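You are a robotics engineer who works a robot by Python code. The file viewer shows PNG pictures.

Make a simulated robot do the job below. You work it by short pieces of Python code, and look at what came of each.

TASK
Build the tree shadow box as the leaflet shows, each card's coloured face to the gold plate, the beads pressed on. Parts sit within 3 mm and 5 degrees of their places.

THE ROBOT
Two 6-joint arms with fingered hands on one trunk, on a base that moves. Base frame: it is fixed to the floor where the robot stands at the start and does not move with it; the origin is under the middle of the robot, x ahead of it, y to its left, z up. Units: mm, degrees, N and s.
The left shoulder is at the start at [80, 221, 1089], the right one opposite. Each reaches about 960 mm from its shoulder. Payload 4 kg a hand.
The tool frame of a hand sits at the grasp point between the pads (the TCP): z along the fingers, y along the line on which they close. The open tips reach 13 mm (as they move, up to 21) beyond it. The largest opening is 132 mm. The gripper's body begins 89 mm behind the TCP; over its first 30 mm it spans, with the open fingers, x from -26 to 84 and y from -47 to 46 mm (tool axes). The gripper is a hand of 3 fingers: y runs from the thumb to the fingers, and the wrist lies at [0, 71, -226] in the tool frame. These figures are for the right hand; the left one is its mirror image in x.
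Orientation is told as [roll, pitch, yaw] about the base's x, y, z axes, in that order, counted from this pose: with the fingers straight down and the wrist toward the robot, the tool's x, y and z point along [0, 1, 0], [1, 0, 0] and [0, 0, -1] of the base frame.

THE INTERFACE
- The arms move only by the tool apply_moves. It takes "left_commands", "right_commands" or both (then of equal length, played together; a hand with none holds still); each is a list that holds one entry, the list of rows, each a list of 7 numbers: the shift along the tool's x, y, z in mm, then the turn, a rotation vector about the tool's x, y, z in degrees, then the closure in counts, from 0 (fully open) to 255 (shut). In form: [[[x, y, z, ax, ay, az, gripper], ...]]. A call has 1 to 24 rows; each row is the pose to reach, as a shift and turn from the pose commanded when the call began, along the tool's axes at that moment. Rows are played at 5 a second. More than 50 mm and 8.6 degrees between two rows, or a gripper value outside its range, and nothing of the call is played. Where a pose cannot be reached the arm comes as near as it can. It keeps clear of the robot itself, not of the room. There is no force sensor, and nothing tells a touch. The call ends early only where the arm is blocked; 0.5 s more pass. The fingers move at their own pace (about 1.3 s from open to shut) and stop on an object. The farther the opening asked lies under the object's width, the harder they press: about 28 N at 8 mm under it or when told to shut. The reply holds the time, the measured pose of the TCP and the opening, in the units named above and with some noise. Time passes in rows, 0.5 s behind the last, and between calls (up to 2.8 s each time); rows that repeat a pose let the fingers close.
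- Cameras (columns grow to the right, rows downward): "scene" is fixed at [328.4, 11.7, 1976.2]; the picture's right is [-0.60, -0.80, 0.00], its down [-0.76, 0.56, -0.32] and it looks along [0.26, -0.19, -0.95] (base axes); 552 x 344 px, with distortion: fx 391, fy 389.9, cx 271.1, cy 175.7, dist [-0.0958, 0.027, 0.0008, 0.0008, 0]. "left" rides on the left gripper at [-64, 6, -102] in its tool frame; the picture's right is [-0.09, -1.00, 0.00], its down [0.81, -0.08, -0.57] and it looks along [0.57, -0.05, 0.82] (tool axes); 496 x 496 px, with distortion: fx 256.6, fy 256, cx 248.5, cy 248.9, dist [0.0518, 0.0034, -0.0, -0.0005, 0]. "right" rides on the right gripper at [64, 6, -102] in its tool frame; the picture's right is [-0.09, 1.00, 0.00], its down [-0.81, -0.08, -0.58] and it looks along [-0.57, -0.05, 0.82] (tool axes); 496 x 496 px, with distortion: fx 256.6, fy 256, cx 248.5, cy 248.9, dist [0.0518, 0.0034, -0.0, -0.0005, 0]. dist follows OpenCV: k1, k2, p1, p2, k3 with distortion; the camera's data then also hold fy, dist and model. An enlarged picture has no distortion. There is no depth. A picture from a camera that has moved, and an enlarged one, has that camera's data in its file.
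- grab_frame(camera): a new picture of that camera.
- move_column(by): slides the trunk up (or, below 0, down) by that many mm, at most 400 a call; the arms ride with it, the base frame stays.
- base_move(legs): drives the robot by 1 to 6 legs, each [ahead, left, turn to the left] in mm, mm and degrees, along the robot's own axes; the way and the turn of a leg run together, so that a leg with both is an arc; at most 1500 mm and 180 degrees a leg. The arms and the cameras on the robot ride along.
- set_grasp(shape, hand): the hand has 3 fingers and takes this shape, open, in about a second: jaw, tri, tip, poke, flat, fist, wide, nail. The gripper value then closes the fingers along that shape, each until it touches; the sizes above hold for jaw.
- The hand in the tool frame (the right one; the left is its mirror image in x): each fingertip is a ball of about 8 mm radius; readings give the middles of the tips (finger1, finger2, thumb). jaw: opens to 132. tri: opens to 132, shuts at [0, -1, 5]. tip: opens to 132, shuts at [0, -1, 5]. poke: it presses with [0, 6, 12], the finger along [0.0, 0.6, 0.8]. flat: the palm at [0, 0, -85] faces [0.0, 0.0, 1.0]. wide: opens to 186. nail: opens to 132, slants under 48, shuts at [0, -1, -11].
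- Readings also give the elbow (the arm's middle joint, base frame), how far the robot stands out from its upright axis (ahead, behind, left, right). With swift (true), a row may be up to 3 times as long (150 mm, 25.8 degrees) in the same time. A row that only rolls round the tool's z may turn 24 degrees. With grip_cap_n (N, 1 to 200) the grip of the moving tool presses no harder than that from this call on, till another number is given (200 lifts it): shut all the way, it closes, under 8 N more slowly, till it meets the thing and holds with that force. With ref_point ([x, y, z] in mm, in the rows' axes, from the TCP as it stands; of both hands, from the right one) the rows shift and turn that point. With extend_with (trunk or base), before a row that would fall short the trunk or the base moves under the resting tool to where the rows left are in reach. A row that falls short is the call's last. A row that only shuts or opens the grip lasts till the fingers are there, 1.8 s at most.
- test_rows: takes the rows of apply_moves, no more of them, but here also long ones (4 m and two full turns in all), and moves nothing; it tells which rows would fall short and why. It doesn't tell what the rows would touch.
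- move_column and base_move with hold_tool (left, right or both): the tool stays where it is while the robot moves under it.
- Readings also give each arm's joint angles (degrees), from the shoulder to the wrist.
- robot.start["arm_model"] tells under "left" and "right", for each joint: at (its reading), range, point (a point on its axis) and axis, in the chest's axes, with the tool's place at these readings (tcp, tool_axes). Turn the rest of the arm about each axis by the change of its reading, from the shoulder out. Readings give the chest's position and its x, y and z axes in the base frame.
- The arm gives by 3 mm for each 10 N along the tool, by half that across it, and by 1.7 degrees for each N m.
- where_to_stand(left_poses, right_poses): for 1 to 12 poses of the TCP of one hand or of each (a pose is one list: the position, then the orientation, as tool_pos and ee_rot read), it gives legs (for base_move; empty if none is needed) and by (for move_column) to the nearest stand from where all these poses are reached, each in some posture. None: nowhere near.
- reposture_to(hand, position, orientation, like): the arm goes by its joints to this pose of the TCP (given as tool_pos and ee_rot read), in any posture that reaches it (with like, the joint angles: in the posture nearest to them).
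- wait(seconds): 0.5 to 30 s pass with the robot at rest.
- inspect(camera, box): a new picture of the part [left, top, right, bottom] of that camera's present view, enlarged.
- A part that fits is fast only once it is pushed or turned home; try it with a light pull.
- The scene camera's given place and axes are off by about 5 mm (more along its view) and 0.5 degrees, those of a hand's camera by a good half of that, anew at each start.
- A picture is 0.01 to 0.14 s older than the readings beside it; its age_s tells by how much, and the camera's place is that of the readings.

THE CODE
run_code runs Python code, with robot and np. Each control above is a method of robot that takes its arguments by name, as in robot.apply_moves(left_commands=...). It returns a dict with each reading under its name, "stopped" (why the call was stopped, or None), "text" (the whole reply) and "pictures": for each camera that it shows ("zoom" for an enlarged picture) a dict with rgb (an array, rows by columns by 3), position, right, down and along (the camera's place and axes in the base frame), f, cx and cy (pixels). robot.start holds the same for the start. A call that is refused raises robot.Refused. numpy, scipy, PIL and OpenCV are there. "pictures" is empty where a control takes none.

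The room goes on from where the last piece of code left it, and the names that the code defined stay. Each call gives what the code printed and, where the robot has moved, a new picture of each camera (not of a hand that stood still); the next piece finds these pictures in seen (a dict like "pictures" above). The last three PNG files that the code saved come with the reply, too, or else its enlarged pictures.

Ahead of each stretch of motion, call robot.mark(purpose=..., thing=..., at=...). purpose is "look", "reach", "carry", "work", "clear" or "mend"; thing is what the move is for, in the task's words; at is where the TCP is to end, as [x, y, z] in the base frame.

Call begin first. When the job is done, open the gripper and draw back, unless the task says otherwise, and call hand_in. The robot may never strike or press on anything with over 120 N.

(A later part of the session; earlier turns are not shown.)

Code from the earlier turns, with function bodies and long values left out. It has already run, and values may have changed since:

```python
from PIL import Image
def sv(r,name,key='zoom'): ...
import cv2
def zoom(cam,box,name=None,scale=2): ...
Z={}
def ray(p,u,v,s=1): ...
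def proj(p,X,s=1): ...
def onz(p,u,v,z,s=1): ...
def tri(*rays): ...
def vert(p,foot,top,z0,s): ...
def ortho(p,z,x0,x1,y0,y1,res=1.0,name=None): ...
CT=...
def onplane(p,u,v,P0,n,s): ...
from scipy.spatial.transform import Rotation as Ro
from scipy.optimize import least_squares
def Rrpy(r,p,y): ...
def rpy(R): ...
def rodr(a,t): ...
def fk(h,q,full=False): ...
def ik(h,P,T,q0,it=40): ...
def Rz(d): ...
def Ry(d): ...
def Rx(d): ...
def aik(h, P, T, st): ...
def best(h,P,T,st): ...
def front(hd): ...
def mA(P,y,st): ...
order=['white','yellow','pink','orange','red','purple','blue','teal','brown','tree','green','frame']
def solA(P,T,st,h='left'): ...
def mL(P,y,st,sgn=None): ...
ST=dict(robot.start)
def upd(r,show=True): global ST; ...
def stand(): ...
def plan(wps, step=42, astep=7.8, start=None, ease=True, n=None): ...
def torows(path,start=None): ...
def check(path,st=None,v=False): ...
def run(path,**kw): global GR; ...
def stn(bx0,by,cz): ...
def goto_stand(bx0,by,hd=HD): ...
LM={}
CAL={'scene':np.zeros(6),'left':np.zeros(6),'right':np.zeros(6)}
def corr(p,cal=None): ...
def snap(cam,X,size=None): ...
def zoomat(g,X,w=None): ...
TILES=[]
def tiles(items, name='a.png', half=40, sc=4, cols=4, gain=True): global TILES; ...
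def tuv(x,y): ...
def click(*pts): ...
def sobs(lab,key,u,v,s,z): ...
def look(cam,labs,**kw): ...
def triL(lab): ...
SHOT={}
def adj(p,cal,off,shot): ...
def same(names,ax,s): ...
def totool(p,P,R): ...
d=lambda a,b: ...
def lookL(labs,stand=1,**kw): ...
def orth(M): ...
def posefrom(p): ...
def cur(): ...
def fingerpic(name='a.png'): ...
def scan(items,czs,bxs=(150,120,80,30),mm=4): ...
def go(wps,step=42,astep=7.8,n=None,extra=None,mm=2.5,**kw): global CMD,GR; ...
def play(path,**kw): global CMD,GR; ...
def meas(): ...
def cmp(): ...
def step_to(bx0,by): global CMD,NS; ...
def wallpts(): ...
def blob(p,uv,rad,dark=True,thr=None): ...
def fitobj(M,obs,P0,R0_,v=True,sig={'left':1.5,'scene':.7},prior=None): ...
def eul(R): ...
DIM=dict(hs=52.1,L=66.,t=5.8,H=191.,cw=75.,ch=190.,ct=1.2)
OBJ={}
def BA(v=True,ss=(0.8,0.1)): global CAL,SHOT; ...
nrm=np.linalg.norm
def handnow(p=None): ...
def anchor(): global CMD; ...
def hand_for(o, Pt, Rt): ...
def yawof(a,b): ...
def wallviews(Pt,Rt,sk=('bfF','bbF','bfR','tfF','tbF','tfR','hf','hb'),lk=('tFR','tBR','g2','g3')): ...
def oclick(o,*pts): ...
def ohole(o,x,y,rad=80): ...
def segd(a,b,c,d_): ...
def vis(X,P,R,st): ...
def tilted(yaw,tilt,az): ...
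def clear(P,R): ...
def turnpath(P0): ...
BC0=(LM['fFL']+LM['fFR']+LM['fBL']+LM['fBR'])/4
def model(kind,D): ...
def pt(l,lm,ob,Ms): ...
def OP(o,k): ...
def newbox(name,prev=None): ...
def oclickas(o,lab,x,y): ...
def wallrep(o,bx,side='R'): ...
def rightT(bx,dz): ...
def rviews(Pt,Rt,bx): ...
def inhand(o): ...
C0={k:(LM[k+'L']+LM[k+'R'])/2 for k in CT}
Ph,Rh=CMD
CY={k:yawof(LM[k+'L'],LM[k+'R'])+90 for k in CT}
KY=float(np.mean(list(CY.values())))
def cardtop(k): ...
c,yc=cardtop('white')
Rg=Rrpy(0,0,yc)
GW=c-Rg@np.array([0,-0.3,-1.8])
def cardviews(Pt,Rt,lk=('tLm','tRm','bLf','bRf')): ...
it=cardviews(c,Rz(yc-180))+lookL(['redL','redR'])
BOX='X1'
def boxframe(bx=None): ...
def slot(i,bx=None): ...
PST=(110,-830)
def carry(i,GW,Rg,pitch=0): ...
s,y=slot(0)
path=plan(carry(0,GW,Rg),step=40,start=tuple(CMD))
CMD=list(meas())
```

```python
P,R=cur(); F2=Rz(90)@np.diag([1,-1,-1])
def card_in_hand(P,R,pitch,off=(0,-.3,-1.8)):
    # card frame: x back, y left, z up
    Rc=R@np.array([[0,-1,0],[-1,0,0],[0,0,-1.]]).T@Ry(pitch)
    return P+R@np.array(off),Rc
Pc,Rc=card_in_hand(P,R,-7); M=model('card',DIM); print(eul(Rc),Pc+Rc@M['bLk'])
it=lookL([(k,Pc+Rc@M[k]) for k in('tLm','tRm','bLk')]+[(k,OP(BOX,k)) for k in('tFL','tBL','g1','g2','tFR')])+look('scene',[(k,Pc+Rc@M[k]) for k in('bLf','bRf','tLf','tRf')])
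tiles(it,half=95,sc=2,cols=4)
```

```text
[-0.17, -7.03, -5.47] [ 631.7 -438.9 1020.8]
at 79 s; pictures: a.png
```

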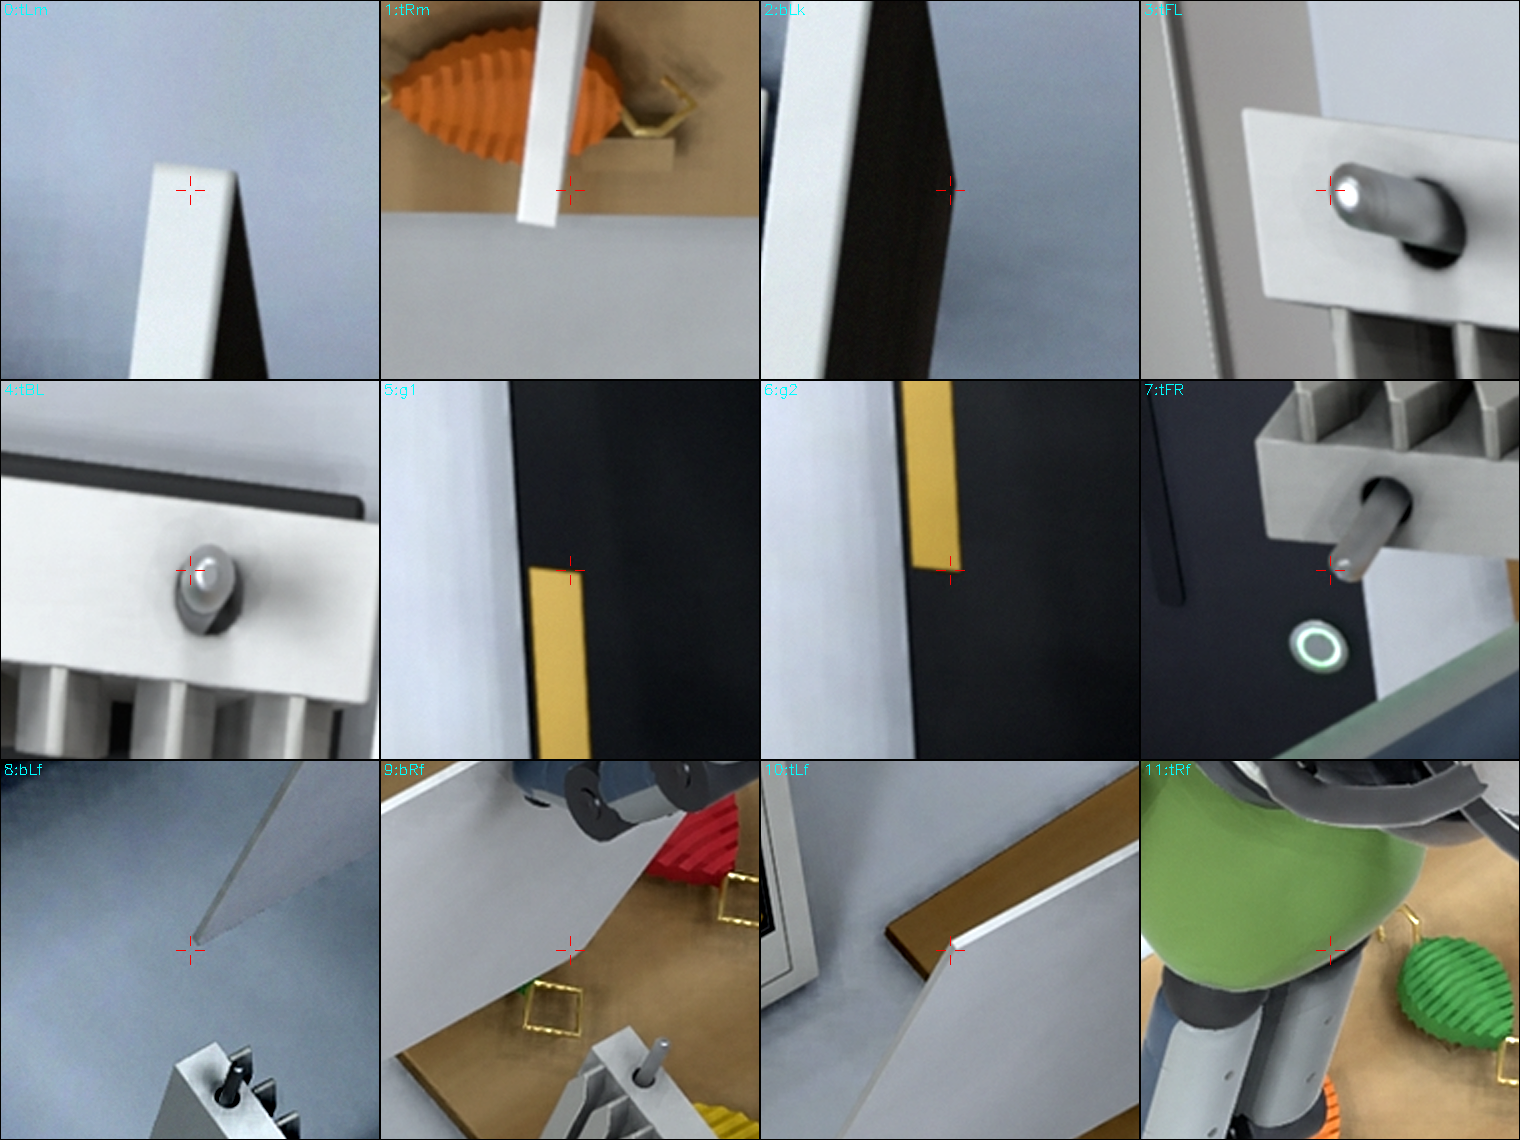

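```python
def local(obs,free,v=True,prior=None):
    # obs: ((obj,label)|label,pic,uv); free: object names; hand shots are free too
    shots=sorted({(p['cam'],p['shot']) for l,p,uv in obs if p['cam']!='scene'},key=str); Ms={k:model(k,DIM) for k in('wall','card')}
    if 'lid' in globals().get('XM',{}): Ms.update(XM)
    def unpack(x):
        sh={s:x[6*i:6*i+6] for i,s in enumerate(shots)}; k=6*len(shots); ob=dict(OBJ)
        for i,o in enumerate(free):
            y=x[k+6*i:k+6*i+6]; ob[o]=dict(kind=OBJ[o]['kind'],P=OBJ[o]['P']+y[:3],R=Ro.from_rotvec(np.radians(y[3:])).as_matrix()@OBJ[o]['R'])
        return sh,ob
    def err(sh,ob):
        cache={}; out=[]
        for l,p,uv in obs:
            key=(p['cam'],p['shot'])
            if key not in cache: cache[key]=adj(p,CAL,{},sh)
            q=cache[key]; X=pt(l,LM,ob,Ms)-q['position']; z=X@q['along']
            out.append(np.array([X@q['right']/z*p['f']+p['cx'],X@q['down']/z*p['f']+p['cy']])-uv)
        return out
    def f(x):
        sh,ob=unpack(x); r=[]
        for (l,p,uv),e_ in zip(obs,err(sh,ob)): r.append(e_/(.6 if p['cam']=='scene' else 1.2))
        r+=[sh[s]/[1,1,1,.1,.1,.1] for s in shots]; k=6*len(shots)
        for i,o in enumerate(free):
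            pr=(prior or {}).get(o,[3,3,.02,.005,.005,1] if OBJ[o]['kind']=='box' else [20,20,20,5,5,5]); r.append(x[k+6*i:k+6*i+6]/pr)
        return np.concatenate(r)
    s=least_squares(f,np.zeros(6*(len(shots)+len(free))),loss='soft_l1',f_scale=2); sh,ob=unpack(s.x)
    E=err(sh,ob); SHOT.update(sh); OBJ.update(ob)
    if v: print('cost',round(s.cost,1),[(l,p['cam'][0],e_.round(1).tolist()) for (l,p,uv),e_ in zip(obs,E) if nrm(e_)>(1.3 if p['cam']=='scene' else 2.5)],{k:x.round(1).tolist() for k,x in sh.items()})
    return s.cost
def ob_(o,x,y,lab=None):
    l,p,uv=tuv(x,y); return ((o,lab or l),p,uv)
OBJ['K']=dict(kind='card',P=Pc,R=Rc)
cb,yb=boxframe()
OBJ['WL']=dict(kind='wall',P=(OP(BOX,'tFL')+OP(BOX,'tBL'))/2*[1,1,0]+[0,0,BC0[2]+DIM['H']],R=Rz(yb))
OBJ['WR']=dict(kind='wall',P=(OP(BOX,'tFR')+OP(BOX,'tBR'))/2*[1,1,0]+[0,0,BC0[2]+DIM['H']],R=Rz(yb+180))
O=[ob_('K',196,168),ob_('K',536,224),ob_('K',956,188),ob_('K',197,944),ob_('K',580,950),ob_('K',956,950)]
O+=[ob_(BOX,1349,191),ob_(BOX,208,575),ob_(BOX,582,573),ob_(BOX,962,570),ob_(BOX,1343,569)]
O+=[ob_('WL',1242,107,'tfF'),ob_('WL',1264,296,'tfR'),ob_('WL',365,704,'tbR'),ob_('WR',1255,440,'tbR'),ob_('WR',1266,537,'tbF')]
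O+=[ob_('WL',175,1066,'tbF'),ob_('WL',215,1042,'tbR'),ob_('WR',592,1049,'tfR'),ob_('WR',631,1026,'tfF')]
O+=[ob_(BOX,238,1063,'tBL'),ob_(BOX,663,1043,'tBR')]
wp=[1,1,.3,.2,.1,.5]
local(O,['K',BOX,'WL','WR'],prior={'WL':wp,'WR':wp})
def inbox(X): c,y=boxframe(); return (Rz(-y)@(X-c)).round(2).tolist()
print('box',boxframe())
for o in('WL','WR'): print(o,[inbox(OP(o,k)) for k in('tfR','tbR')])
def cardrep():
    c,y=boxframe(); print('card',{k:inbox(OP('K',k)) for k in('tLm','tRm','bLm','bRm')},eul(Rz(-y)@OBJ['K']['R']))
    Ph,Rh=handnow(); P_,R_=card_in_hand(Ph,Rh,0,(0,0,0)); print('in hand',(Rh.T@(OBJ['K']['P']-Ph)).round(2).tolist(),eul(R_.T@OBJ['K']['R']))
cardrep()
```

```text
cost 22.0 [(('K', 'bLf'), 's', [-1.2, 1.6]), (('X1', 'tBL'), 's', [0.2, 2.3])] {('left', 30): [-1.3, 0.3, 0.8, 0.0, 0.0, -0.0]}
box (array([ 543.4, -511.2,  798.3]), -5.960312174431808)
WL [[-65.46, 75.68, 190.56], [66.4, 75.62, 190.52]]
WR [[65.72, -76.09, 190.82], [-66.14, -76.13, 190.81]]
card {'tLm': [54.59, 81.75, 414.0], 'tRm': [54.18, -68.11, 414.48], 'bLm': [78.24, 81.07, 225.47], 'bRm': [77.83, -68.78, 225.96]} [-0.19, -7.15, -0.13]
in hand [-0.18, 0.61, -4.14] [-0.02, -7.13, -0.61]
at 79 s; pictures: none, as the robot has not moved
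```

```python
LAT=-0.2; HW=190.7
def cardT(i,gap):
    s,y=slot(i); Rt=Rz(y); return s+Rt@np.array([0,LAT,HW+gap+DIM['ch']]),Rt
def hover(i,gap=3):
    anchor(); Pt,Rt=cardT(i,gap); Ph,Rh=hand_for(OBJ['K'],Pt,Rt)
    dz=CMD[0][2]-Ph[2]
    r=go([(Ph+[0,0,max(dz-8,dz*.6)],Rh,255),(Ph,Rh,255)],step=14,astep=4); cmp()
    OBJ['K']=dict(kind='card',P=Pt,R=Rt)
def hviews(lk=('tLm','tRm','bLf'),sk=('bLf','bRf','tLf')):
    return lookL([(k,OP('K',k)) for k in lk]+[(k,OP(BOX,k)) for k in('tFL','tBL','g2')])+look('scene',[(k,OP('K',k)) for k in sk])
hover(0); it=hviews(); tiles(it,half=60,sc=3,cols=3)
```

```text
t 80.8 stop None P [597.5, -519.4, 1180.0] R [-0.3, -7.2, 174.6] op 0.4 q [17.0, 18.1, 0.0, 117.4, 9.7, -103.5, 166.7] base [45.8, -823.3, -4.2] chest [49.3, -822.6, 1541.0]
cmd [ 598.2 -517.3 1177.9] [-0.1, -7.13, 174.65] cam [ 597.6 -518.  1179.3] [-0.32, -7.3, 174.52] read [597.5, -519.4, 1180.0] [-0.3, -7.2, 174.6]
at 81 s; pictures: scene, left, a.png
```

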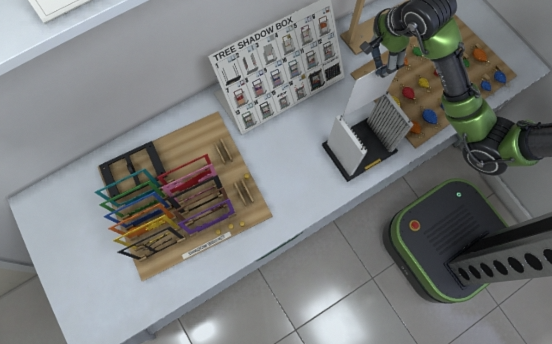

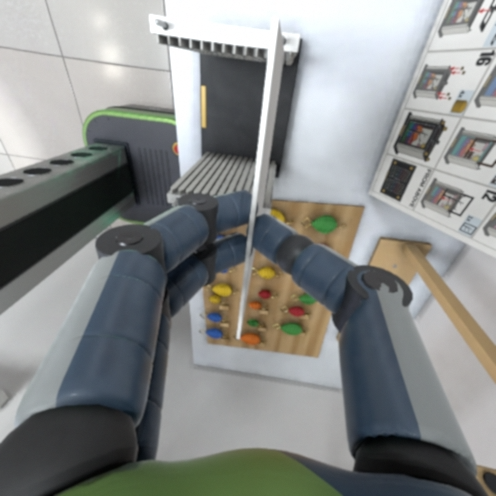

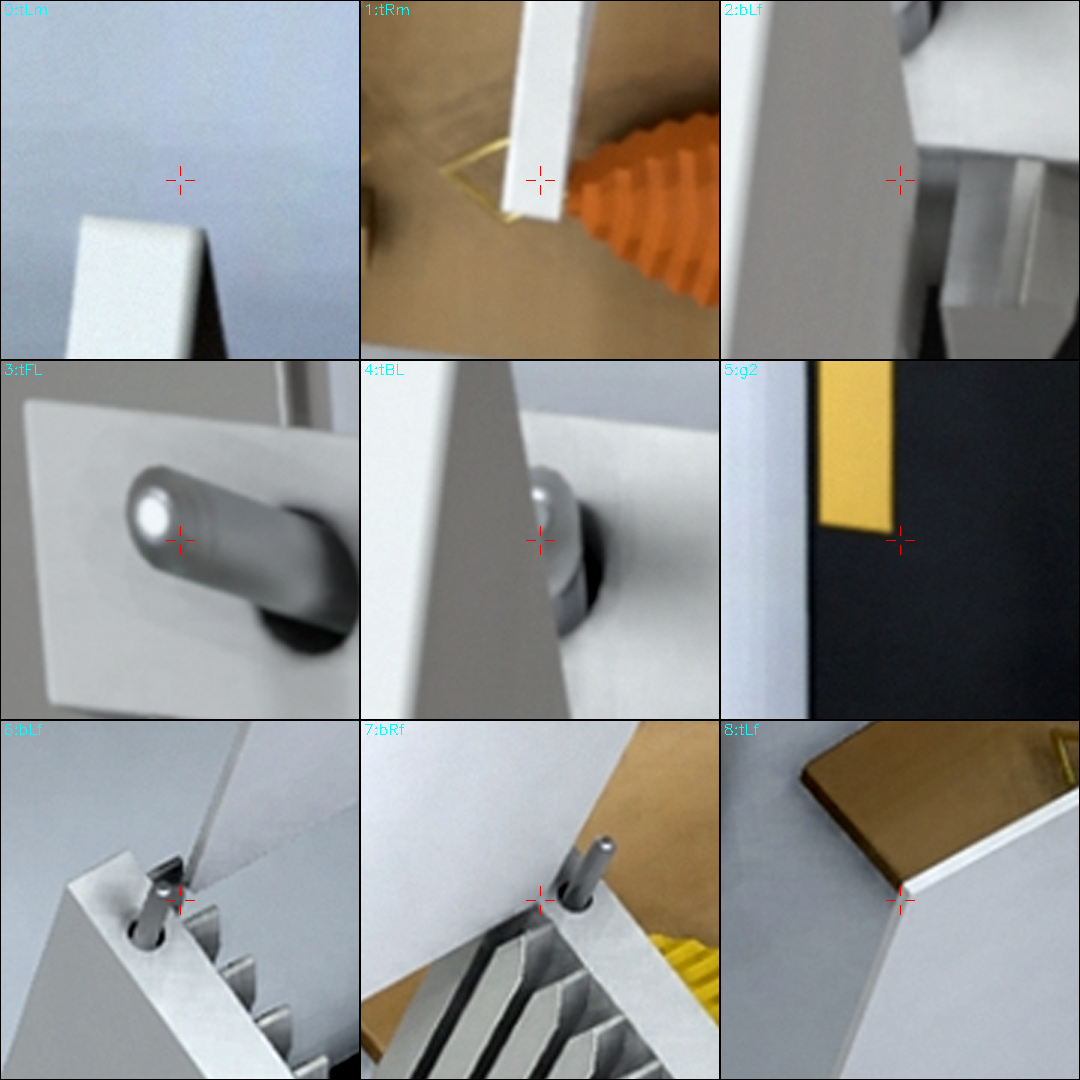

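```python
O=[ob_('K',144,221),ob_('K',531,215),ob_('K',919,161,'bLk'),ob_(BOX,154,514),ob_(BOX,893,532),ob_('K',193,893),ob_('K',549,891),ob_('K',908,895),ob_(BOX,163,891,'tBL'),ob_(BOX,606,843,'tBR'),ob_('WL',23,400,'tfF'),ob_('WL',48,701,'tfR'),ob_('WL',69,884,'tbF')]
local(O,['K',BOX]); cardrep(); print(boxframe())
```

```text
cost 21.7 [(('K', 'bLk'), 'l', [0.0, 5.3]), (('K', 'bLf'), 's', [-1.7, 0.6]), (('K', 'bRf'), 's', [-0.5, 1.2]), (('K', 'tLf'), 's', [0.6, -1.6])] {('left', 31): [0.2, -0.2, -0.2, -0.2, -0.1, -0.1]}
card {'tLm': [55.19, 73.4, 385.14], 'tRm': [54.89, -76.45, 384.91], 'bLm': [54.86, 73.7, 195.14], 'bRm': [54.56, -76.16, 194.91]} [0.09, 0.1, -0.11]
in hand [-0.22, 0.38, -4.03] [-0.02, -7.11, -0.3]
(array([ 543.4, -511.2,  798.3]), -5.796455913563632)
at 81 s; pictures: none, as the robot has not moved
```

```python
from scipy.ndimage import map_coordinates, gaussian_filter1d
def edgefit(p,a,b,w=6,n=40,pol=0,pick='max',show=None):
    # a,b: pixel ends of the predicted edge; returns point,dir,inlier share,rms
    im=p['rgb'].astype(float); a=np.array(a,float);b=np.array(b,float); dv=(b-a)/nrm(b-a); nv=np.array([-dv[1],dv[0]])
    ts=np.linspace(0,1,n); ss=np.arange(-w-3,w+3.01,.25); H,Wd=im.shape[:2]; pts=[]; wt=[]
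    for t in ts:
        c=a+(b-a)*t
        if not(2<c[0]<Wd-3 and 2<c[1]<H-3): continue
        Q=c[None,None]+ss[:,None,None]*nv+np.array([-1.5,0,1.5])[None,:,None]*dv
        pr=np.stack([map_coordinates(im[...,k],[Q[...,1],Q[...,0]],order=1,mode='nearest').mean(1) for k in range(3)],1)
        g=gaussian_filter1d(pr,3,axis=0,order=1,mode='nearest'); gm=nrm(g,axis=1)
        if pol: gm=gm*(np.sign(g.sum(1))==pol)
        gm[:12]=0; gm[-12:]=0
        k=np.argmax(gm)
        if pick!='max':
            pk=[j for j in range(13,len(gm)-13) if gm[j]>=gm[j-1] and gm[j]>gm[j+1] and gm[j]>.3*gm[k]]
            if pk: k=pk[0] if pick=='first' else pk[-1]
        pts.append(c+ss[k]*nv); wt.append(gm[k])
    if len(pts)<6: return None
    pts=np.array(pts); x=(pts-a)@dv; y=(pts-a)@nv; best=None; rs=np.random.RandomState(0)
    for _ in range(150):
        i,j=rs.choice(len(x),2,replace=False)
        if abs(x[i]-x[j])<.25*np.ptp(x): continue
        k=(y[j]-y[i])/(x[j]-x[i]); inl=abs(y-y[i]-k*(x-x[i]))<.6
        if best is None or inl.sum()>best.sum(): best=inl
    co=np.polyfit(x[best],y[best],1); rms=np.std(y[best]-np.polyval(co,x[best]))
    if show is not None: show.append((p,pts,best))
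    d2=dv+co[0]*nv
    return a+co[1]*nv,d2/nrm(d2),round(best.mean(),2),round(rms,2)
def isect(l1,l2):
    t=np.linalg.solve(np.array([l1[1],-l2[1]]).T,l2[0]-l1[0]); return l1[0]+t[0]*l1[1]
def pj(p,X): return proj(adj(p,CAL,{},SHOT),X)[0]
def showedges(sh,name='b.png',sc=2.5,marks=()):
    ims={}
    for p,pts,inl in sh:
        im=ims.setdefault(id(p),cv2.resize(p['rgb'],None,fx=sc,fy=sc,interpolation=cv2.INTER_CUBIC))
        for q,i in zip(pts,inl): cv2.circle(im,tuple(np.round((q+.5)*sc-.5).astype(int).tolist()),1,(0,255,0) if i else (255,0,0),-1)
    L=list(ims.values()); H=max(i.shape[0] for i in L)
    Image.fromarray(np.hstack([np.pad(i,((0,H-i.shape[0]),(0,0),(0,0))) for i in L])).save(name)
p=it[2][1]; sh_=[]
c=pj(p,OP('K','bLk')); t=pj(p,OP('K','tLk')); e2=pj(p,OP('K','bRk'))
l1=edgefit(p,c+(t-c)*.08,c+(t-c)*.9,show=sh_); l2=edgefit(p,c+(e2-c)/nrm(e2-c)*15,c+(e2-c)/nrm(e2-c)*230,w=4,show=sh_)
print(l1,l2,isect(l1,l2),c,O[2][2])
showedges(sh_)
```

```text
(array([249.6, 228.8]), array([-0.2, -1. ]), np.float64(0.85), np.float64(0.14)) (array([249.4, 259.3]), array([-0.1,  1. ]), np.float64(1.0), np.float64(0.11)) [251.9 241.8] [251.6 244.4] [251.6 239.1]
at 81 s; pictures: b.png
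```

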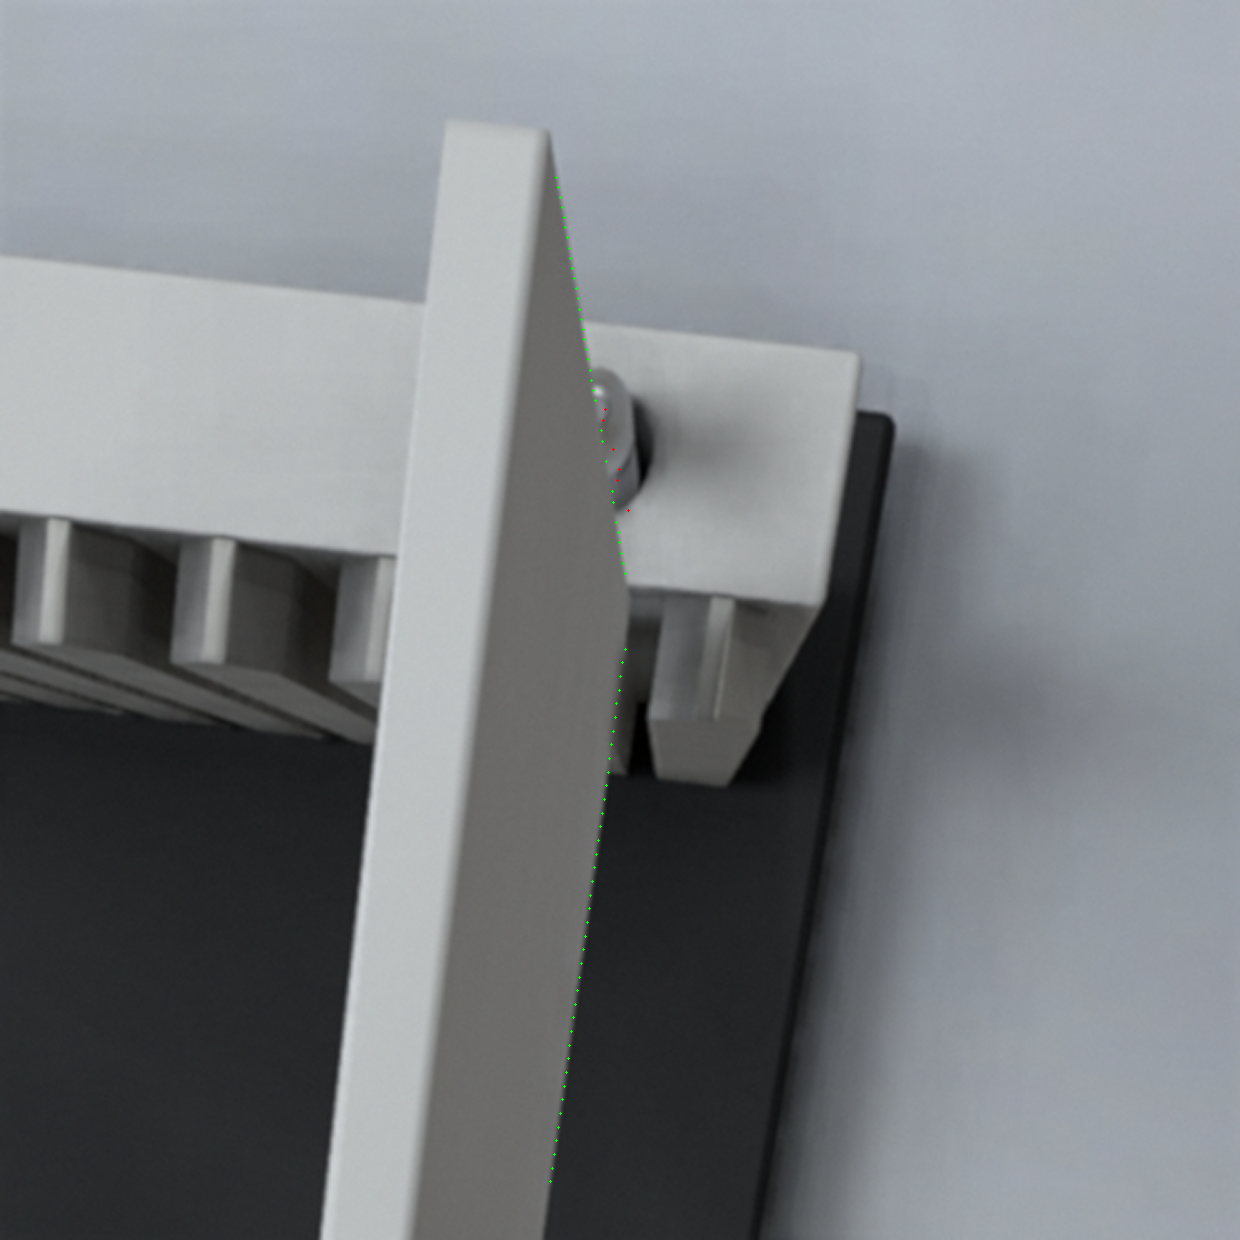

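```python
cb,yb=boxframe(); nb=Rz(yb)[:,1]; eb=Rz(yb)[:,0]
Ph,Rh=CMD; Ph=Ph+0.4*nb+0.3*eb
r=play([(Ph-[0,0,dz],Rh,255) for dz in (1,3,6,11,16,20)]); cmp(); print(ST['left_fingertips'])
OBJ['K']['P']=OBJ['K']['P']+0.4*nb+0.3*eb-[0,0,20]
it=hviews(); tiles(it,half=60,sc=3,cols=3)
```

```text
t 82.4 stop None P [599.4, -517.1, 1160.1] R [-0.3, -7.2, 174.6] op 0.4 q [17.1, 16.3, 0.0, 115.8, 9.7, -100.3, 166.1] base [45.8, -823.3, -4.2] chest [49.0, -822.5, 1541.1]
cmd [ 598.5 -516.9 1157.9] [-0.1, -7.13, 174.65] cam [ 598.1 -519.  1158.1] [-0.24, -7.2, 174.51] read [599.4, -517.1, 1160.1] [-0.3, -7.2, 174.6]
[[-11.8, 6.3, 3.6], [11.7, 6.3, 3.8], [0.4, -7.6, 2.9]]
at 82 s; pictures: scene, left, a.png
```

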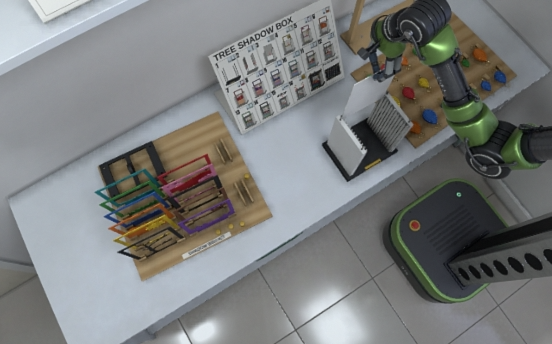

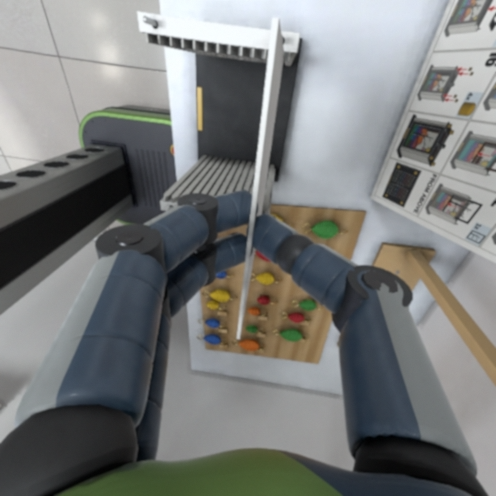

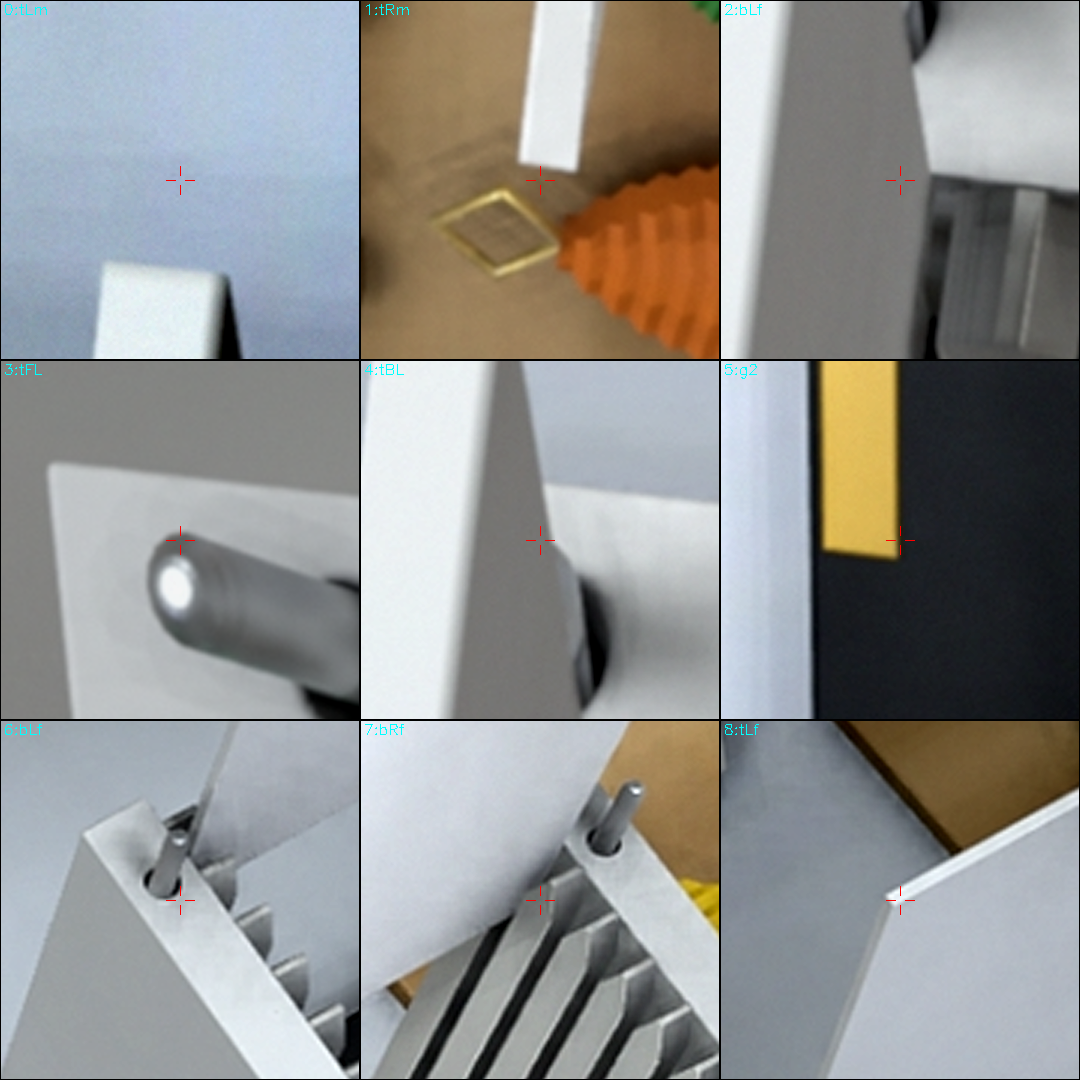

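```python
robot.mark(purpose='work',thing='white card',at=[598,-517,985])
Ph,Rh=CMD; Ph=Ph+0.3*nb; rem=175-1.5
r=play([(Ph-[0,0,dz],Rh,255) for dz in (10,30,56,84,112,138,157,168,rem)]+[(Ph-[0,0,rem],Rh,232)]); cmp()
PITCH=-7.1
def pickstand(k):
    c,yc=cardtop(k); Rg=Rrpy(0,PITCH,yc)
    for by in range(-700,-100,10):
        if all(solA([c[0],c[1],z],Rg,stn(140+dx,by+dy,1541))[0]>7 for z in (970,1190) for dx,dy in((-15,-18),(15,18))): return by
print({k:pickstand(k) for k in order})
print([round(solA([*slot(i)[0][:2],z],Rrpy(0,PITCH,174.1),stn(PST[0]+dx,PST[1]+dy,1541))[0],1) for i in (1,6,11) for z in (1000,1205) for dx,dy in((0,0),(10,20))])
Z['w0']=zoom('scene',[315,85,420,185],'b.png',2)
it=lookL([('tL',slot(0)[0]+75*nb+[0,0,190]),('tR',slot(0)[0]-75*nb+[0,0,190])]); tiles(it,half=200,sc=1.5 and 1,cols=2)
```

```text
t 85.5 stop None P [598.1, -519.1, 985.7] R [-0.4, -7.0, 174.4] op 11.3 q [17.1, 6.5, 0.0, 97.7, 10.0, -72.6, 161.3] base [45.8, -823.3, -4.2] chest [49.4, -822.0, 1541.3]
cmd [ 598.5 -516.6  984.4] [-0.1, -7.13, 174.65] cam [ 598.4 -518.   984.4] [-0.36, -7.14, 174.59] read [598.1, -519.1, 985.7] [-0.4, -7.0, 174.4]
{'white': -460, 'yellow': -440, 'pink': -560, 'orange': -410, 'red': -510, 'purple': -650, 'blue': -370, 'teal': -260, 'brown': -620, 'tree': -470, 'green': -330, 'frame': -590}
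[np.float64(12.2), np.float64(9.8), np.float64(5.8), np.float64(4.0), np.float64(14.5), np.float64(12.0), np.float64(4.1), np.float64(3.4), np.float64(17.6), np.float64(15.1), np.float64(1.0), np.float64(0.5)]
at 86 s; pictures: scene, left, b.png, a.png
```

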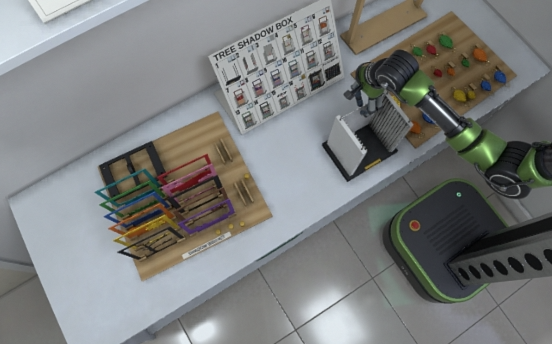

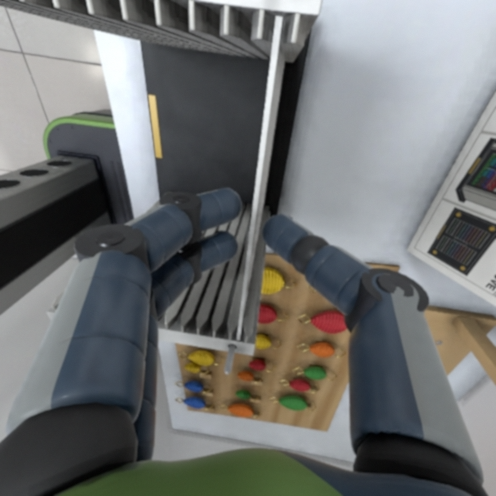

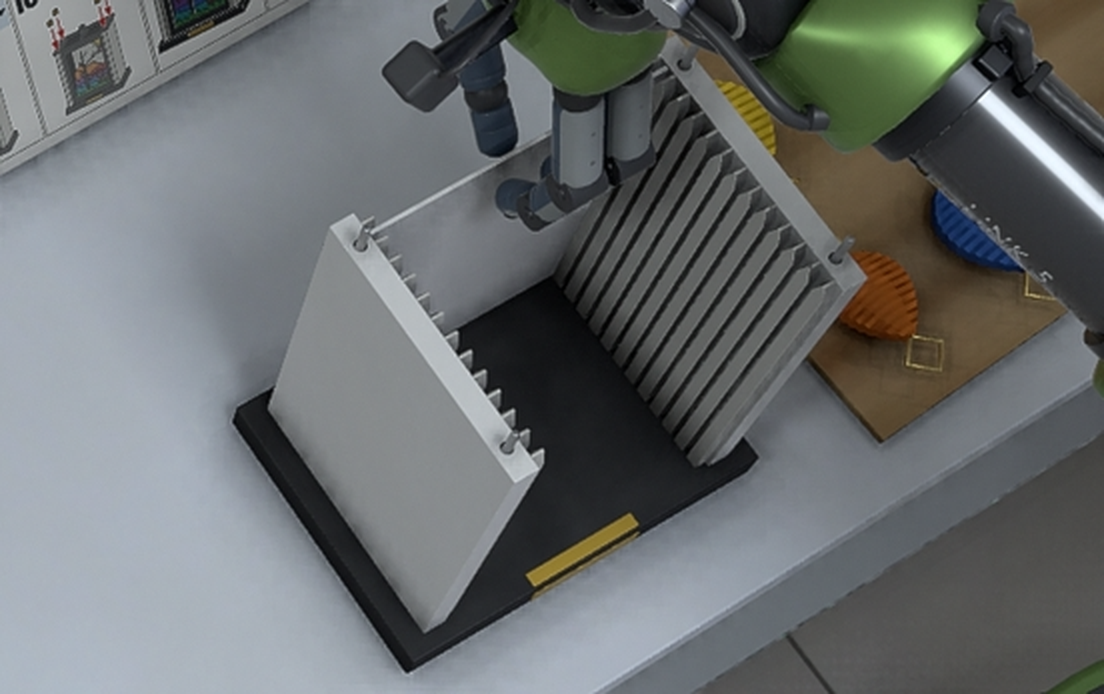

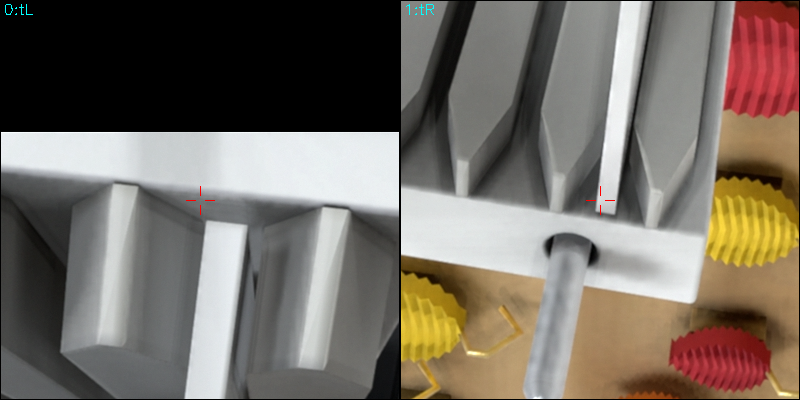

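```python
def placestand(i):
    s,y=slot(i); best=None
    for by in range(-820,-930,-10):
        for bx in (130,110,90,70,50,30):
            m_=min(solA([s[0],s[1],1209],Rrpy(0,PITCH,y+180),stn(bx+dx,by+dy,1541))[0] for dx,dy in((0,0),(15,18),(-15,18),(15,-18)))
            if m_>5: return (bx,by)
PS={i:placestand(i) for i in range(1,12)}; print(PS)
PK={k:pickstand(k) for k in order}
for k in order[1:]:
    c,yc=cardtop(k); print(k,c,PK[k],solA([c[0],c[1],1205],Rrpy(0,PITCH,yc),stn(140,PK[k],1541))[1].round())
it=look('scene',[k+s_ for k in('red','yellow') for s_ in 'LR']); tiles(it,half=30,sc=4,cols=4)
```

```text
{1: (110, -850), 2: (110, -850), 3: (90, -850), 4: (90, -840), 5: (70, -840), 6: (70, -840), 7: (50, -840), 8: (50, -840), 9: (30, -840), 10: (30, -840), 11: (30, -900)}
yellow [684.  177.1 974.6] -440 [ 48.  44.   0.  76.  26. -98. 136.]
pink [728.4  -3.2 974.6] -560 [ 40.  45.   0.  75.  23. -94. 142.]
orange [718.6 171.2 974.6] -410 [ 43.  44.   0.  76.  24. -96. 140.]
red [763.9  -9.2 974.6] -510 [ 34.  44.   0.  76.  20. -93. 147.]
purple [618.8  15.7 974.6] -650 [  54.   44.    0.   75.   28. -100.  131.]
blue [754.  165.2 974.6] -370 [ 38.  44.   0.  76.  22. -94. 144.]
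teal [828.1 152.3 974.6] -260 [ 24.  45.   0.  75.  16. -90. 155.]
brown [654.9   9.6 974.7] -620 [ 49.  44.   0.  77.  27. -99. 135.]
tree [650.4 183.  974.6] -470 [ 52.  45.   0.  75.  28. -99. 132.]
green [789.8 158.8 974.6] -330 [ 32.  45.   0.  74.  19. -92. 148.]
frame [692.7   3.  974.6] -590 [ 45.  44.   0.  76.  25. -97. 138.]
at 86 s; pictures: a.png
```

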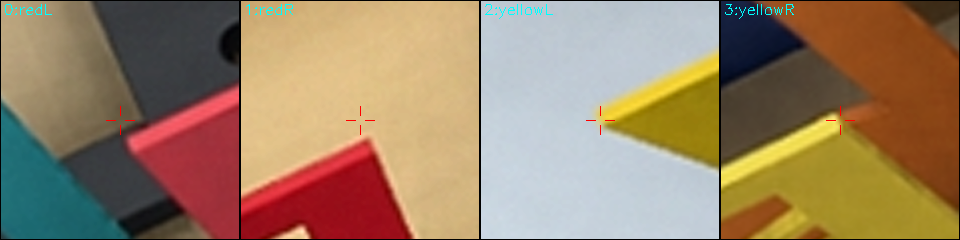

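```python
def reclick(*pts):
    for x,y in pts:
        lab,p,uv=tuv(x,y); NEW[lab]=onz(corr(p),*uv,LM[lab][2])
NEW={}; reclick((128,143),(371,141))
def cardtop(k):
    L=NEW.get(k+'L',LM[k+'L']); R=NEW.get(k+'R',LM[k+'R']); return (L+R)/2,yawof(L,R)+90
GOP=234
def topend(p,E,I,wmm=2.0,rng=45):
    # E: predicted 3D end of the top face, I: a point inward; returns pixel of the end's middle
    q=adj(p,CAL,{},SHOT); e_=proj(q,E)[0]; u=e_-proj(q,E+(I-E)/nrm(I-E)*3)[0]; u/=nrm(u); v=np.array([-u[1],u[0]])
    w=wmm*p['f']/((E-q['position'])@q['along'])
    im=p['rgb'].astype(float); ss=np.arange(-110,60,.5); tt=np.arange(-rng-w,rng+w,.5)
    Q=e_+ss[:,None,None]*u+tt[None,:,None]*v
    A=np.stack([map_coordinates(im[...,k],[Q[...,1],Q[...,0]],order=1,mode='nearest') for k in range(3)],-1)
    return A,ss,tt,e_,u,v,w
def find_top(p,E,I,col=None,rng=45):
    A,ss,tt,e_,u,v,w=topend(p,E,I,rng=rng)
    pr=A[(ss>-85)&(ss<-50)].mean(0); g=nrm(gaussian_filter1d(pr,2,axis=0,order=1),axis=1); best=None
    for ww in np.arange(.85*w,1.15*w,.5):
        k=int(round(ww*2))
        for i in range(4,len(tt)-k-4):
            ins=pr[i+6:i+k-5]; sc=np.sqrt(g[i]*g[i+k])/(1+.5*ins.std(0).max())
            if col is not None:
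                c_=ins.mean(0)+3; sc*=np.exp(-nrm(c_/c_.sum()-np.array(col)/sum(col))**2/.03)
            if best is None or sc>best[0]: best=(sc,i,i+k)
    _,i,j=best; tc=(tt[i]+tt[j])/2; sel=abs(tt-tc)<w*.25
    pl=A[:,sel].mean(1); seed=pl[(ss>-85)&(ss<-50)].mean(0); dist=nrm(pl-seed,axis=1); gg=nrm(gaussian_filter1d(pl,2,axis=0,order=1),axis=1); gg[ss<-50]=0
    big=np.where(gg>max(.35*gg.max(),.6))[0]
    if len(big)==0: return None
    k0=big[0]; k=k0+np.argmax(gg[k0:k0+14])
    # centre again near the end
    pr=A[max(0,k-44):k-14].mean(0); g=nrm(gaussian_filter1d(pr,2,axis=0,order=1),axis=1)
    i2=i-6+np.argmax(g[max(0,i-6):i+7]); j2=j-6+np.argmax(g[j-6:j+7])
    return e_+ss[k]*u+(tt[i2]+tt[j2])/2*v
COL=dict(yellow=(215,190,50),pink=(235,130,185),orange=(225,115,45),red=(220,55,65),purple=(135,75,200),blue=(55,105,200),teal=(45,145,150),brown=(140,90,75),tree=(60,62,68),green=(70,150,70),frame=(60,62,68))
def marks(items,name='a.png',half=50,sc=3,cols=4):
    # items: (label,pic,X,found uv or None)
    tiles([i[:3] for i in items],name,half,sc,cols); im=np.array(Image.open(name))
    for i,(l,p,X,uv) in enumerate(items):
        if uv is None: continue
        _,_,o,s_,n_,c_=TILES[i]; q=(uv-o)*s_
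        if 0<=q[0]<n_ and 0<=q[1]<n_: cv2.circle(im,(int(round(q[0]+(i%c_)*n_)),int(round(q[1]+(i//c_)*n_))),4,(0,255,0),1)
    Image.fromarray(im).save(name)
def to_rack(k,prev):
    global CMD
    Ph,Rh=CMD; c,yc=cardtop(k); Rg=Rrpy(0,PITCH,yc); b=ST['robot x, y, heading']
    dlt=np.array([140+.08*PK[k]-b[0],PK[k]-b[1],0]); E=np.array([c[0],c[1],1036])-dlt
    robot.mark(purpose='clear',thing=prev+' card',at=[float(Ph[0]),float(Ph[1]),1036])
    dv=E-Ph; dv[2]=0
    go([(np.array([Ph[0],Ph[1],max(Ph[2]+12,1018)]),Rh,GOP),(np.array([Ph[0],Ph[1],1038])+dv*.15,Rh,GOP),(E,Rg,GOP)])
    robot.mark(purpose='reach',thing=k+' card',at=[float(c[0]),float(c[1]),973])
    step_to(140,PK[k]); CMD=list(meas())
    go([(c+[0,0,24],Rg,GOP)],step=22)
    return pre(k)
def pre(k):
    c,yc=cardtop(k); nk=Rz(yc-180)[:,1]; out=[]
    for s_,sg in (('L',1),('R',-1)):
        E=c+sg*75*nk; l=lookL([(k+s_,E)])
        if l: p=l[0][1]; out.append((k+s_,p,E,find_top(p,E,c,COL[k])))
    for l,p,E,uv in out:
        if uv is not None: X=onz(corr(p),*uv,E[2]); print(l,'seen minus expected (back,left)',(Rz(180-yc)@(X-E))[:2].round(1))
    return out
PRE=to_rack('yellow','white'); marks(PRE,cols=2)
```

```text
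t 88.2 stop None P [623.9, -206.1, 1039.0] R [0.0, -7.2, 170.1] op 10.8 q [47.5, 36.6, 0.0, 61.5, 26.3, -78.0, 126.1] base [45.7, -823.3, -4.2] chest [49.7, -821.7, 1542.5]
t 91.8 stop None P [689.7, 170.4, 1039.1] R [0.0, -7.2, 169.7] op 10.8 q [47.4, 36.6, 0.0, 61.5, 26.3, -78.0, 126.1] base [110.2, -439.6, -5.1] chest [112.8, -441.5, 1542.3]
t 93.3 stop None P [684.3, 176.3, 999.7] R [0.2, -7.3, 170.3] op 10.8 q [48.2, 36.8, 0.0, 54.5, 27.1, -72.2, 122.8] base [110.2, -439.5, -5.1] chest [111.7, -439.6, 1541.2]
yellowL seen minus expected (back,left) [0.1 0.1]
yellowR seen minus expected (back,left) [-0.4  0.4]
at 93 s; pictures: scene, right, left, a.png
```

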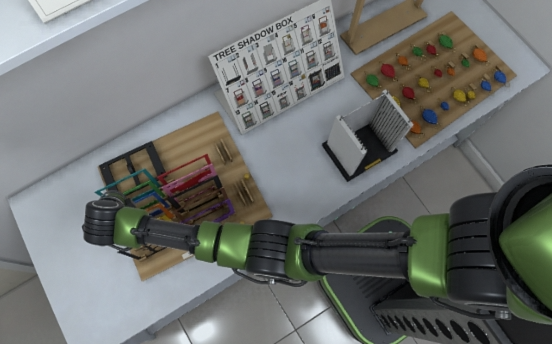

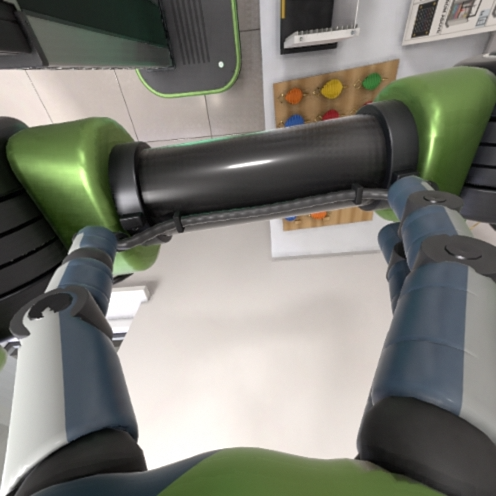

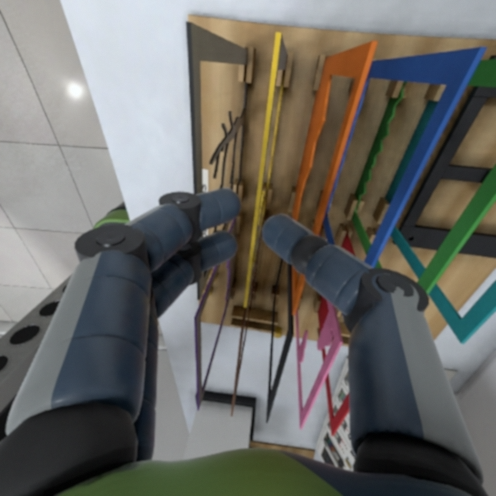

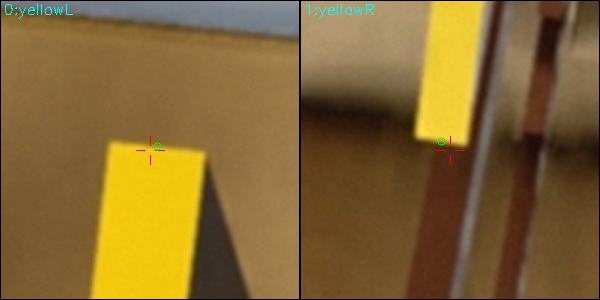

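```python
def grasp(k,PRE,use=(0,1)):
    global CMD
    c,yc=cardtop(k); ds=[onz(corr(p),*uv,E[2])-E for j,(l,p,E,uv) in enumerate(PRE) if uv is not None and j in use]
    dl=Rz(180-yc)@np.mean(ds,0); dl[1]=(Rz(180-yc)@ds[0])[1]; assert nrm(dl)<5,dl
    CMD=list(cur()); c=c+Rz(yc-180)@dl; Rg=Rrpy(0,PITCH,yc); GW=c-Rg@np.array([0,.45,-1.8])
    go([(GW,Rg,GOP)],step=13,extra=[(GW,Rg,255)]); print(ST['left_fingertips']); assert ST['left_opening']<3.5
def carry_card(k,i):
    global CMD,PST
    PST=PS[i]; s,y=slot(i)
    robot.mark(purpose='carry',thing=k+' card',at=[float(s[0]),float(s[1]),1002])
    go(carry(i,CMD[0],CMD[1],PITCH),step=40)
    step_to(*PST); CMD=list(meas())
    P,R=cur(); Pc,Rc=card_in_hand(P,R,INH[1],INH[0]); OBJ['K']=dict(kind='card',P=Pc,R=Rc)
INH=[(0,.45,-4.0),-7.1]
def local2(obs,lines,free,prior=None,v=True):
    shots=sorted({(p['cam'],p['shot']) for l,p,*_ in obs+lines if p['cam']!='scene'},key=str); Ms={k:model(k,DIM) for k in('wall','card')}; Ms.update(globals().get('XM',{}))
    def unpack(x):
        sh={s:x[6*i:6*i+6] for i,s in enumerate(shots)}; k=6*len(shots); ob=dict(OBJ)
        for i,o in enumerate(free):
            y=x[k+6*i:k+6*i+6]; ob[o]=dict(kind=OBJ[o]['kind'],P=OBJ[o]['P']+y[:3],R=Ro.from_rotvec(np.radians(y[3:])).as_matrix()@OBJ[o]['R'])
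        return sh,ob
    def err(sh,ob):
        cache={}; out=[]
        def pr(p,X):
            key=(p['cam'],p['shot'])
            if key not in cache: cache[key]=adj(p,CAL,{},sh)
            q=cache[key]; X=X-q['position']; z=X@q['along']; return np.array([X@q['right']/z*p['f']+p['cx'],X@q['down']/z*p['f']+p['cy']])
        for l,p,uv in obs: out.append(pr(p,pt(l,LM,ob,Ms))-uv)
        for (o,a,b,ts),p,ln in lines:
            A,B_=pt((o,a),LM,ob,Ms),pt((o,b),LM,ob,Ms); nv=np.array([-ln[1][1],ln[1][0]])
            out.append(np.array([(pr(p,A+(B_-A)*t)-ln[0])@nv for t in ts]))
        return out
    def f(x):
        sh,ob=unpack(x); r=[e_/(.5 if o[1]['cam']=='scene' else 1.2) for o,e_ in zip(obs+lines,err(sh,ob))]
        r+=[sh[s]/[1,1,1,.1,.1,.1] for s in shots]; k=6*len(shots)
        for i,o in enumerate(free): r.append(x[k+6*i:k+6*i+6]/(prior or {}).get(o,[2,2,.02,.005,.005,.5] if OBJ[o]['kind']=='box' else [20,20,20,5,5,5]))
        return np.concatenate(r)
    s=least_squares(f,np.zeros(6*(len(shots)+len(free))),loss='soft_l1',f_scale=2); sh,ob=unpack(s.x); E=err(sh,ob); SHOT.update(sh); OBJ.update(ob)
    if v: print('cost',round(s.cost,1),'n',len(obs),len(lines),[(o[0][:3],o[1]['cam'][0],e_.round(1).tolist()) for o,e_ in zip(obs+lines,E) if abs(e_).max()>(1.1 if o[1]['cam']=='scene' else 2.5)],{k[1]:x.round(1).tolist() for k,x in sh.items()})
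    return s.cost
def lineobs(p,o,a,b,ts,sh,w=4,shift=(0,0),**kw):
    A,B_=OP(o,a),OP(o,b); ln=edgefit(p,pj(p,A+(B_-A)*ts[0])+shift,pj(p,A+(B_-A)*ts[1])+shift,w=w,show=sh,n=24,**kw)
    if ln is None or ln[2]<.55: print('no edge',o,a,b,None if ln is None else ln[2]); return []
    return [((o,a,b,ts),p,ln)]
def corner_shift(p,segs,rng=10):
    # segs: list of (pixel a,pixel b,outward normal); best common shift for 'card colour inside, other outside'
    im=cv2.GaussianBlur(p['rgb'].astype(np.float32),(0,0),.7); best=None
    S_=[(np.linspace(a,b,16),n_) for a,b,n_ in segs]
    def samp(Q): return np.stack([map_coordinates(im[...,k],[Q[:,1],Q[:,0]],order=1,mode='nearest') for k in range(3)],1)
    a,b,n_=segs[0]; ref=np.median(samp(np.linspace(a,b,16)-n_*11),0)
    def dis(C): 
        return np.minimum(1,nrm((C+12)/(C+12).sum(1,keepdims=True)-(ref+12)/(ref+12).sum(),axis=1)/.09+abs(np.log((C.sum(1)+20)/(ref.sum()+20)))/1.0)
    for dx in range(-rng,rng+1):
        for dy in range(-rng,rng+1):
            sc=sum((dis(samp(Q+[dx,dy]+n_*1.8))-dis(samp(Q+[dx,dy]-n_*1.8))).mean() for Q,n_ in S_)
            if best is None or sc>best[0]: best=(sc,np.array([dx,dy],float))
    return best[1]
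def look_card(k,i,rng=10,name='a.png'):
    obs=[];lines=[];sh=[];T=[]
    for lab in('tLm','tRm'):
        E=OP('K',lab); p=lookL([(lab,E)])[0][1]; uv=find_top(p,E,OBJ['K']['P'],COL[k]); T.append((lab,p,E,uv))
        if uv is not None: obs.append((('K',lab),p,uv))
    g=snap('scene',None)
    for lab,e1,e2 in (('bLf',('bLk','tLk',(.06,.4)),('bLf','bRf',(.04,.22))),('bRf',('bRf','tRf',(.05,.25)),('bRf','bLf',(.03,.2)))):
        X=OP('K',lab); p=zoomat(g,X); cen=pj(p,OBJ['K']['P']-OBJ['K']['R'][:,2]*95); segs=[]
        for a,b,ts in (e1,e2):
            A,B_=OP('K',a),OP('K',b); u0,u1=pj(p,A+(B_-A)*ts[0]),pj(p,A+(B_-A)*ts[1]); dv=(u1-u0)/nrm(u1-u0); n_=np.array([-dv[1],dv[0]]); n_*=np.sign((u0-cen)@n_); segs.append((u0,u1,n_))
        sft=corner_shift(p,segs,rng); L=[]
        for a,b,ts in (e1,e2): L+=lineobs(p,'K',a,b,ts,sh,w=2.0,shift=sft)
        lines+=L; T.append((lab,p,X,isect(L[0][2],L[1][2]) if len(L)==2 else None))
    return obs,lines,T,sh
grasp('yellow',PRE); carry_card('yellow',1)
obs,lines,T,sh=look_card('yellow',1); marks(T)
local2(obs,lines,['K']); cardrep()
```

```text
t 96.3 stop None P [685.9, 175.8, 975.0] R [-0.1, -6.8, 170.1] op 0.1 q [48.2, 37.0, 0.0, 50.3, 28.2, -68.2, 120.6] base [110.2, -439.5, -5.1] chest [111.8, -439.2, 1541.2]
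[[-12.2, 6.5, 5.5], [11.4, 5.7, 4.7], [0.4, -7.4, 1.6]]
t 100.1 stop None P [657.2, -108.8, 1211.1] R [0.1, -6.8, 174.1] op 0.1 q [21.9, 21.7, 0.0, 118.5, 13.1, -108.5, 164.7] base [110.2, -439.5, -5.1] chest [111.2, -442.1, 1541.2]
t 103.3 stop None P [590.0, -517.0, 1210.9] R [0.1, -6.9, 174.3] op 0.1 q [22.0, 21.6, 0.0, 118.4, 13.1, -108.4, 164.7] base [41.4, -852.1, -4.6] chest [45.6, -851.7, 1541.6]
no edge K bRf tRf 0.46
no edge K bRf bLf 0.5
cost 11.4 n 2 2 [] {39: [-6.1, -1.0, -0.1, -0.0, 0.0, 0.0]}
card {'tLm': [39.66, 74.31, 414.92], 'tRm': [39.15, -75.55, 414.38], 'bLm': [46.45, 74.98, 225.04], 'bRm': [45.95, -74.88, 224.5]} [0.21, -2.05, -0.2]
in hand [0.32, 0.48, -2.78] [0.31, -8.98, -0.41]
at 103 s; pictures: scene, right, left, a.png
```

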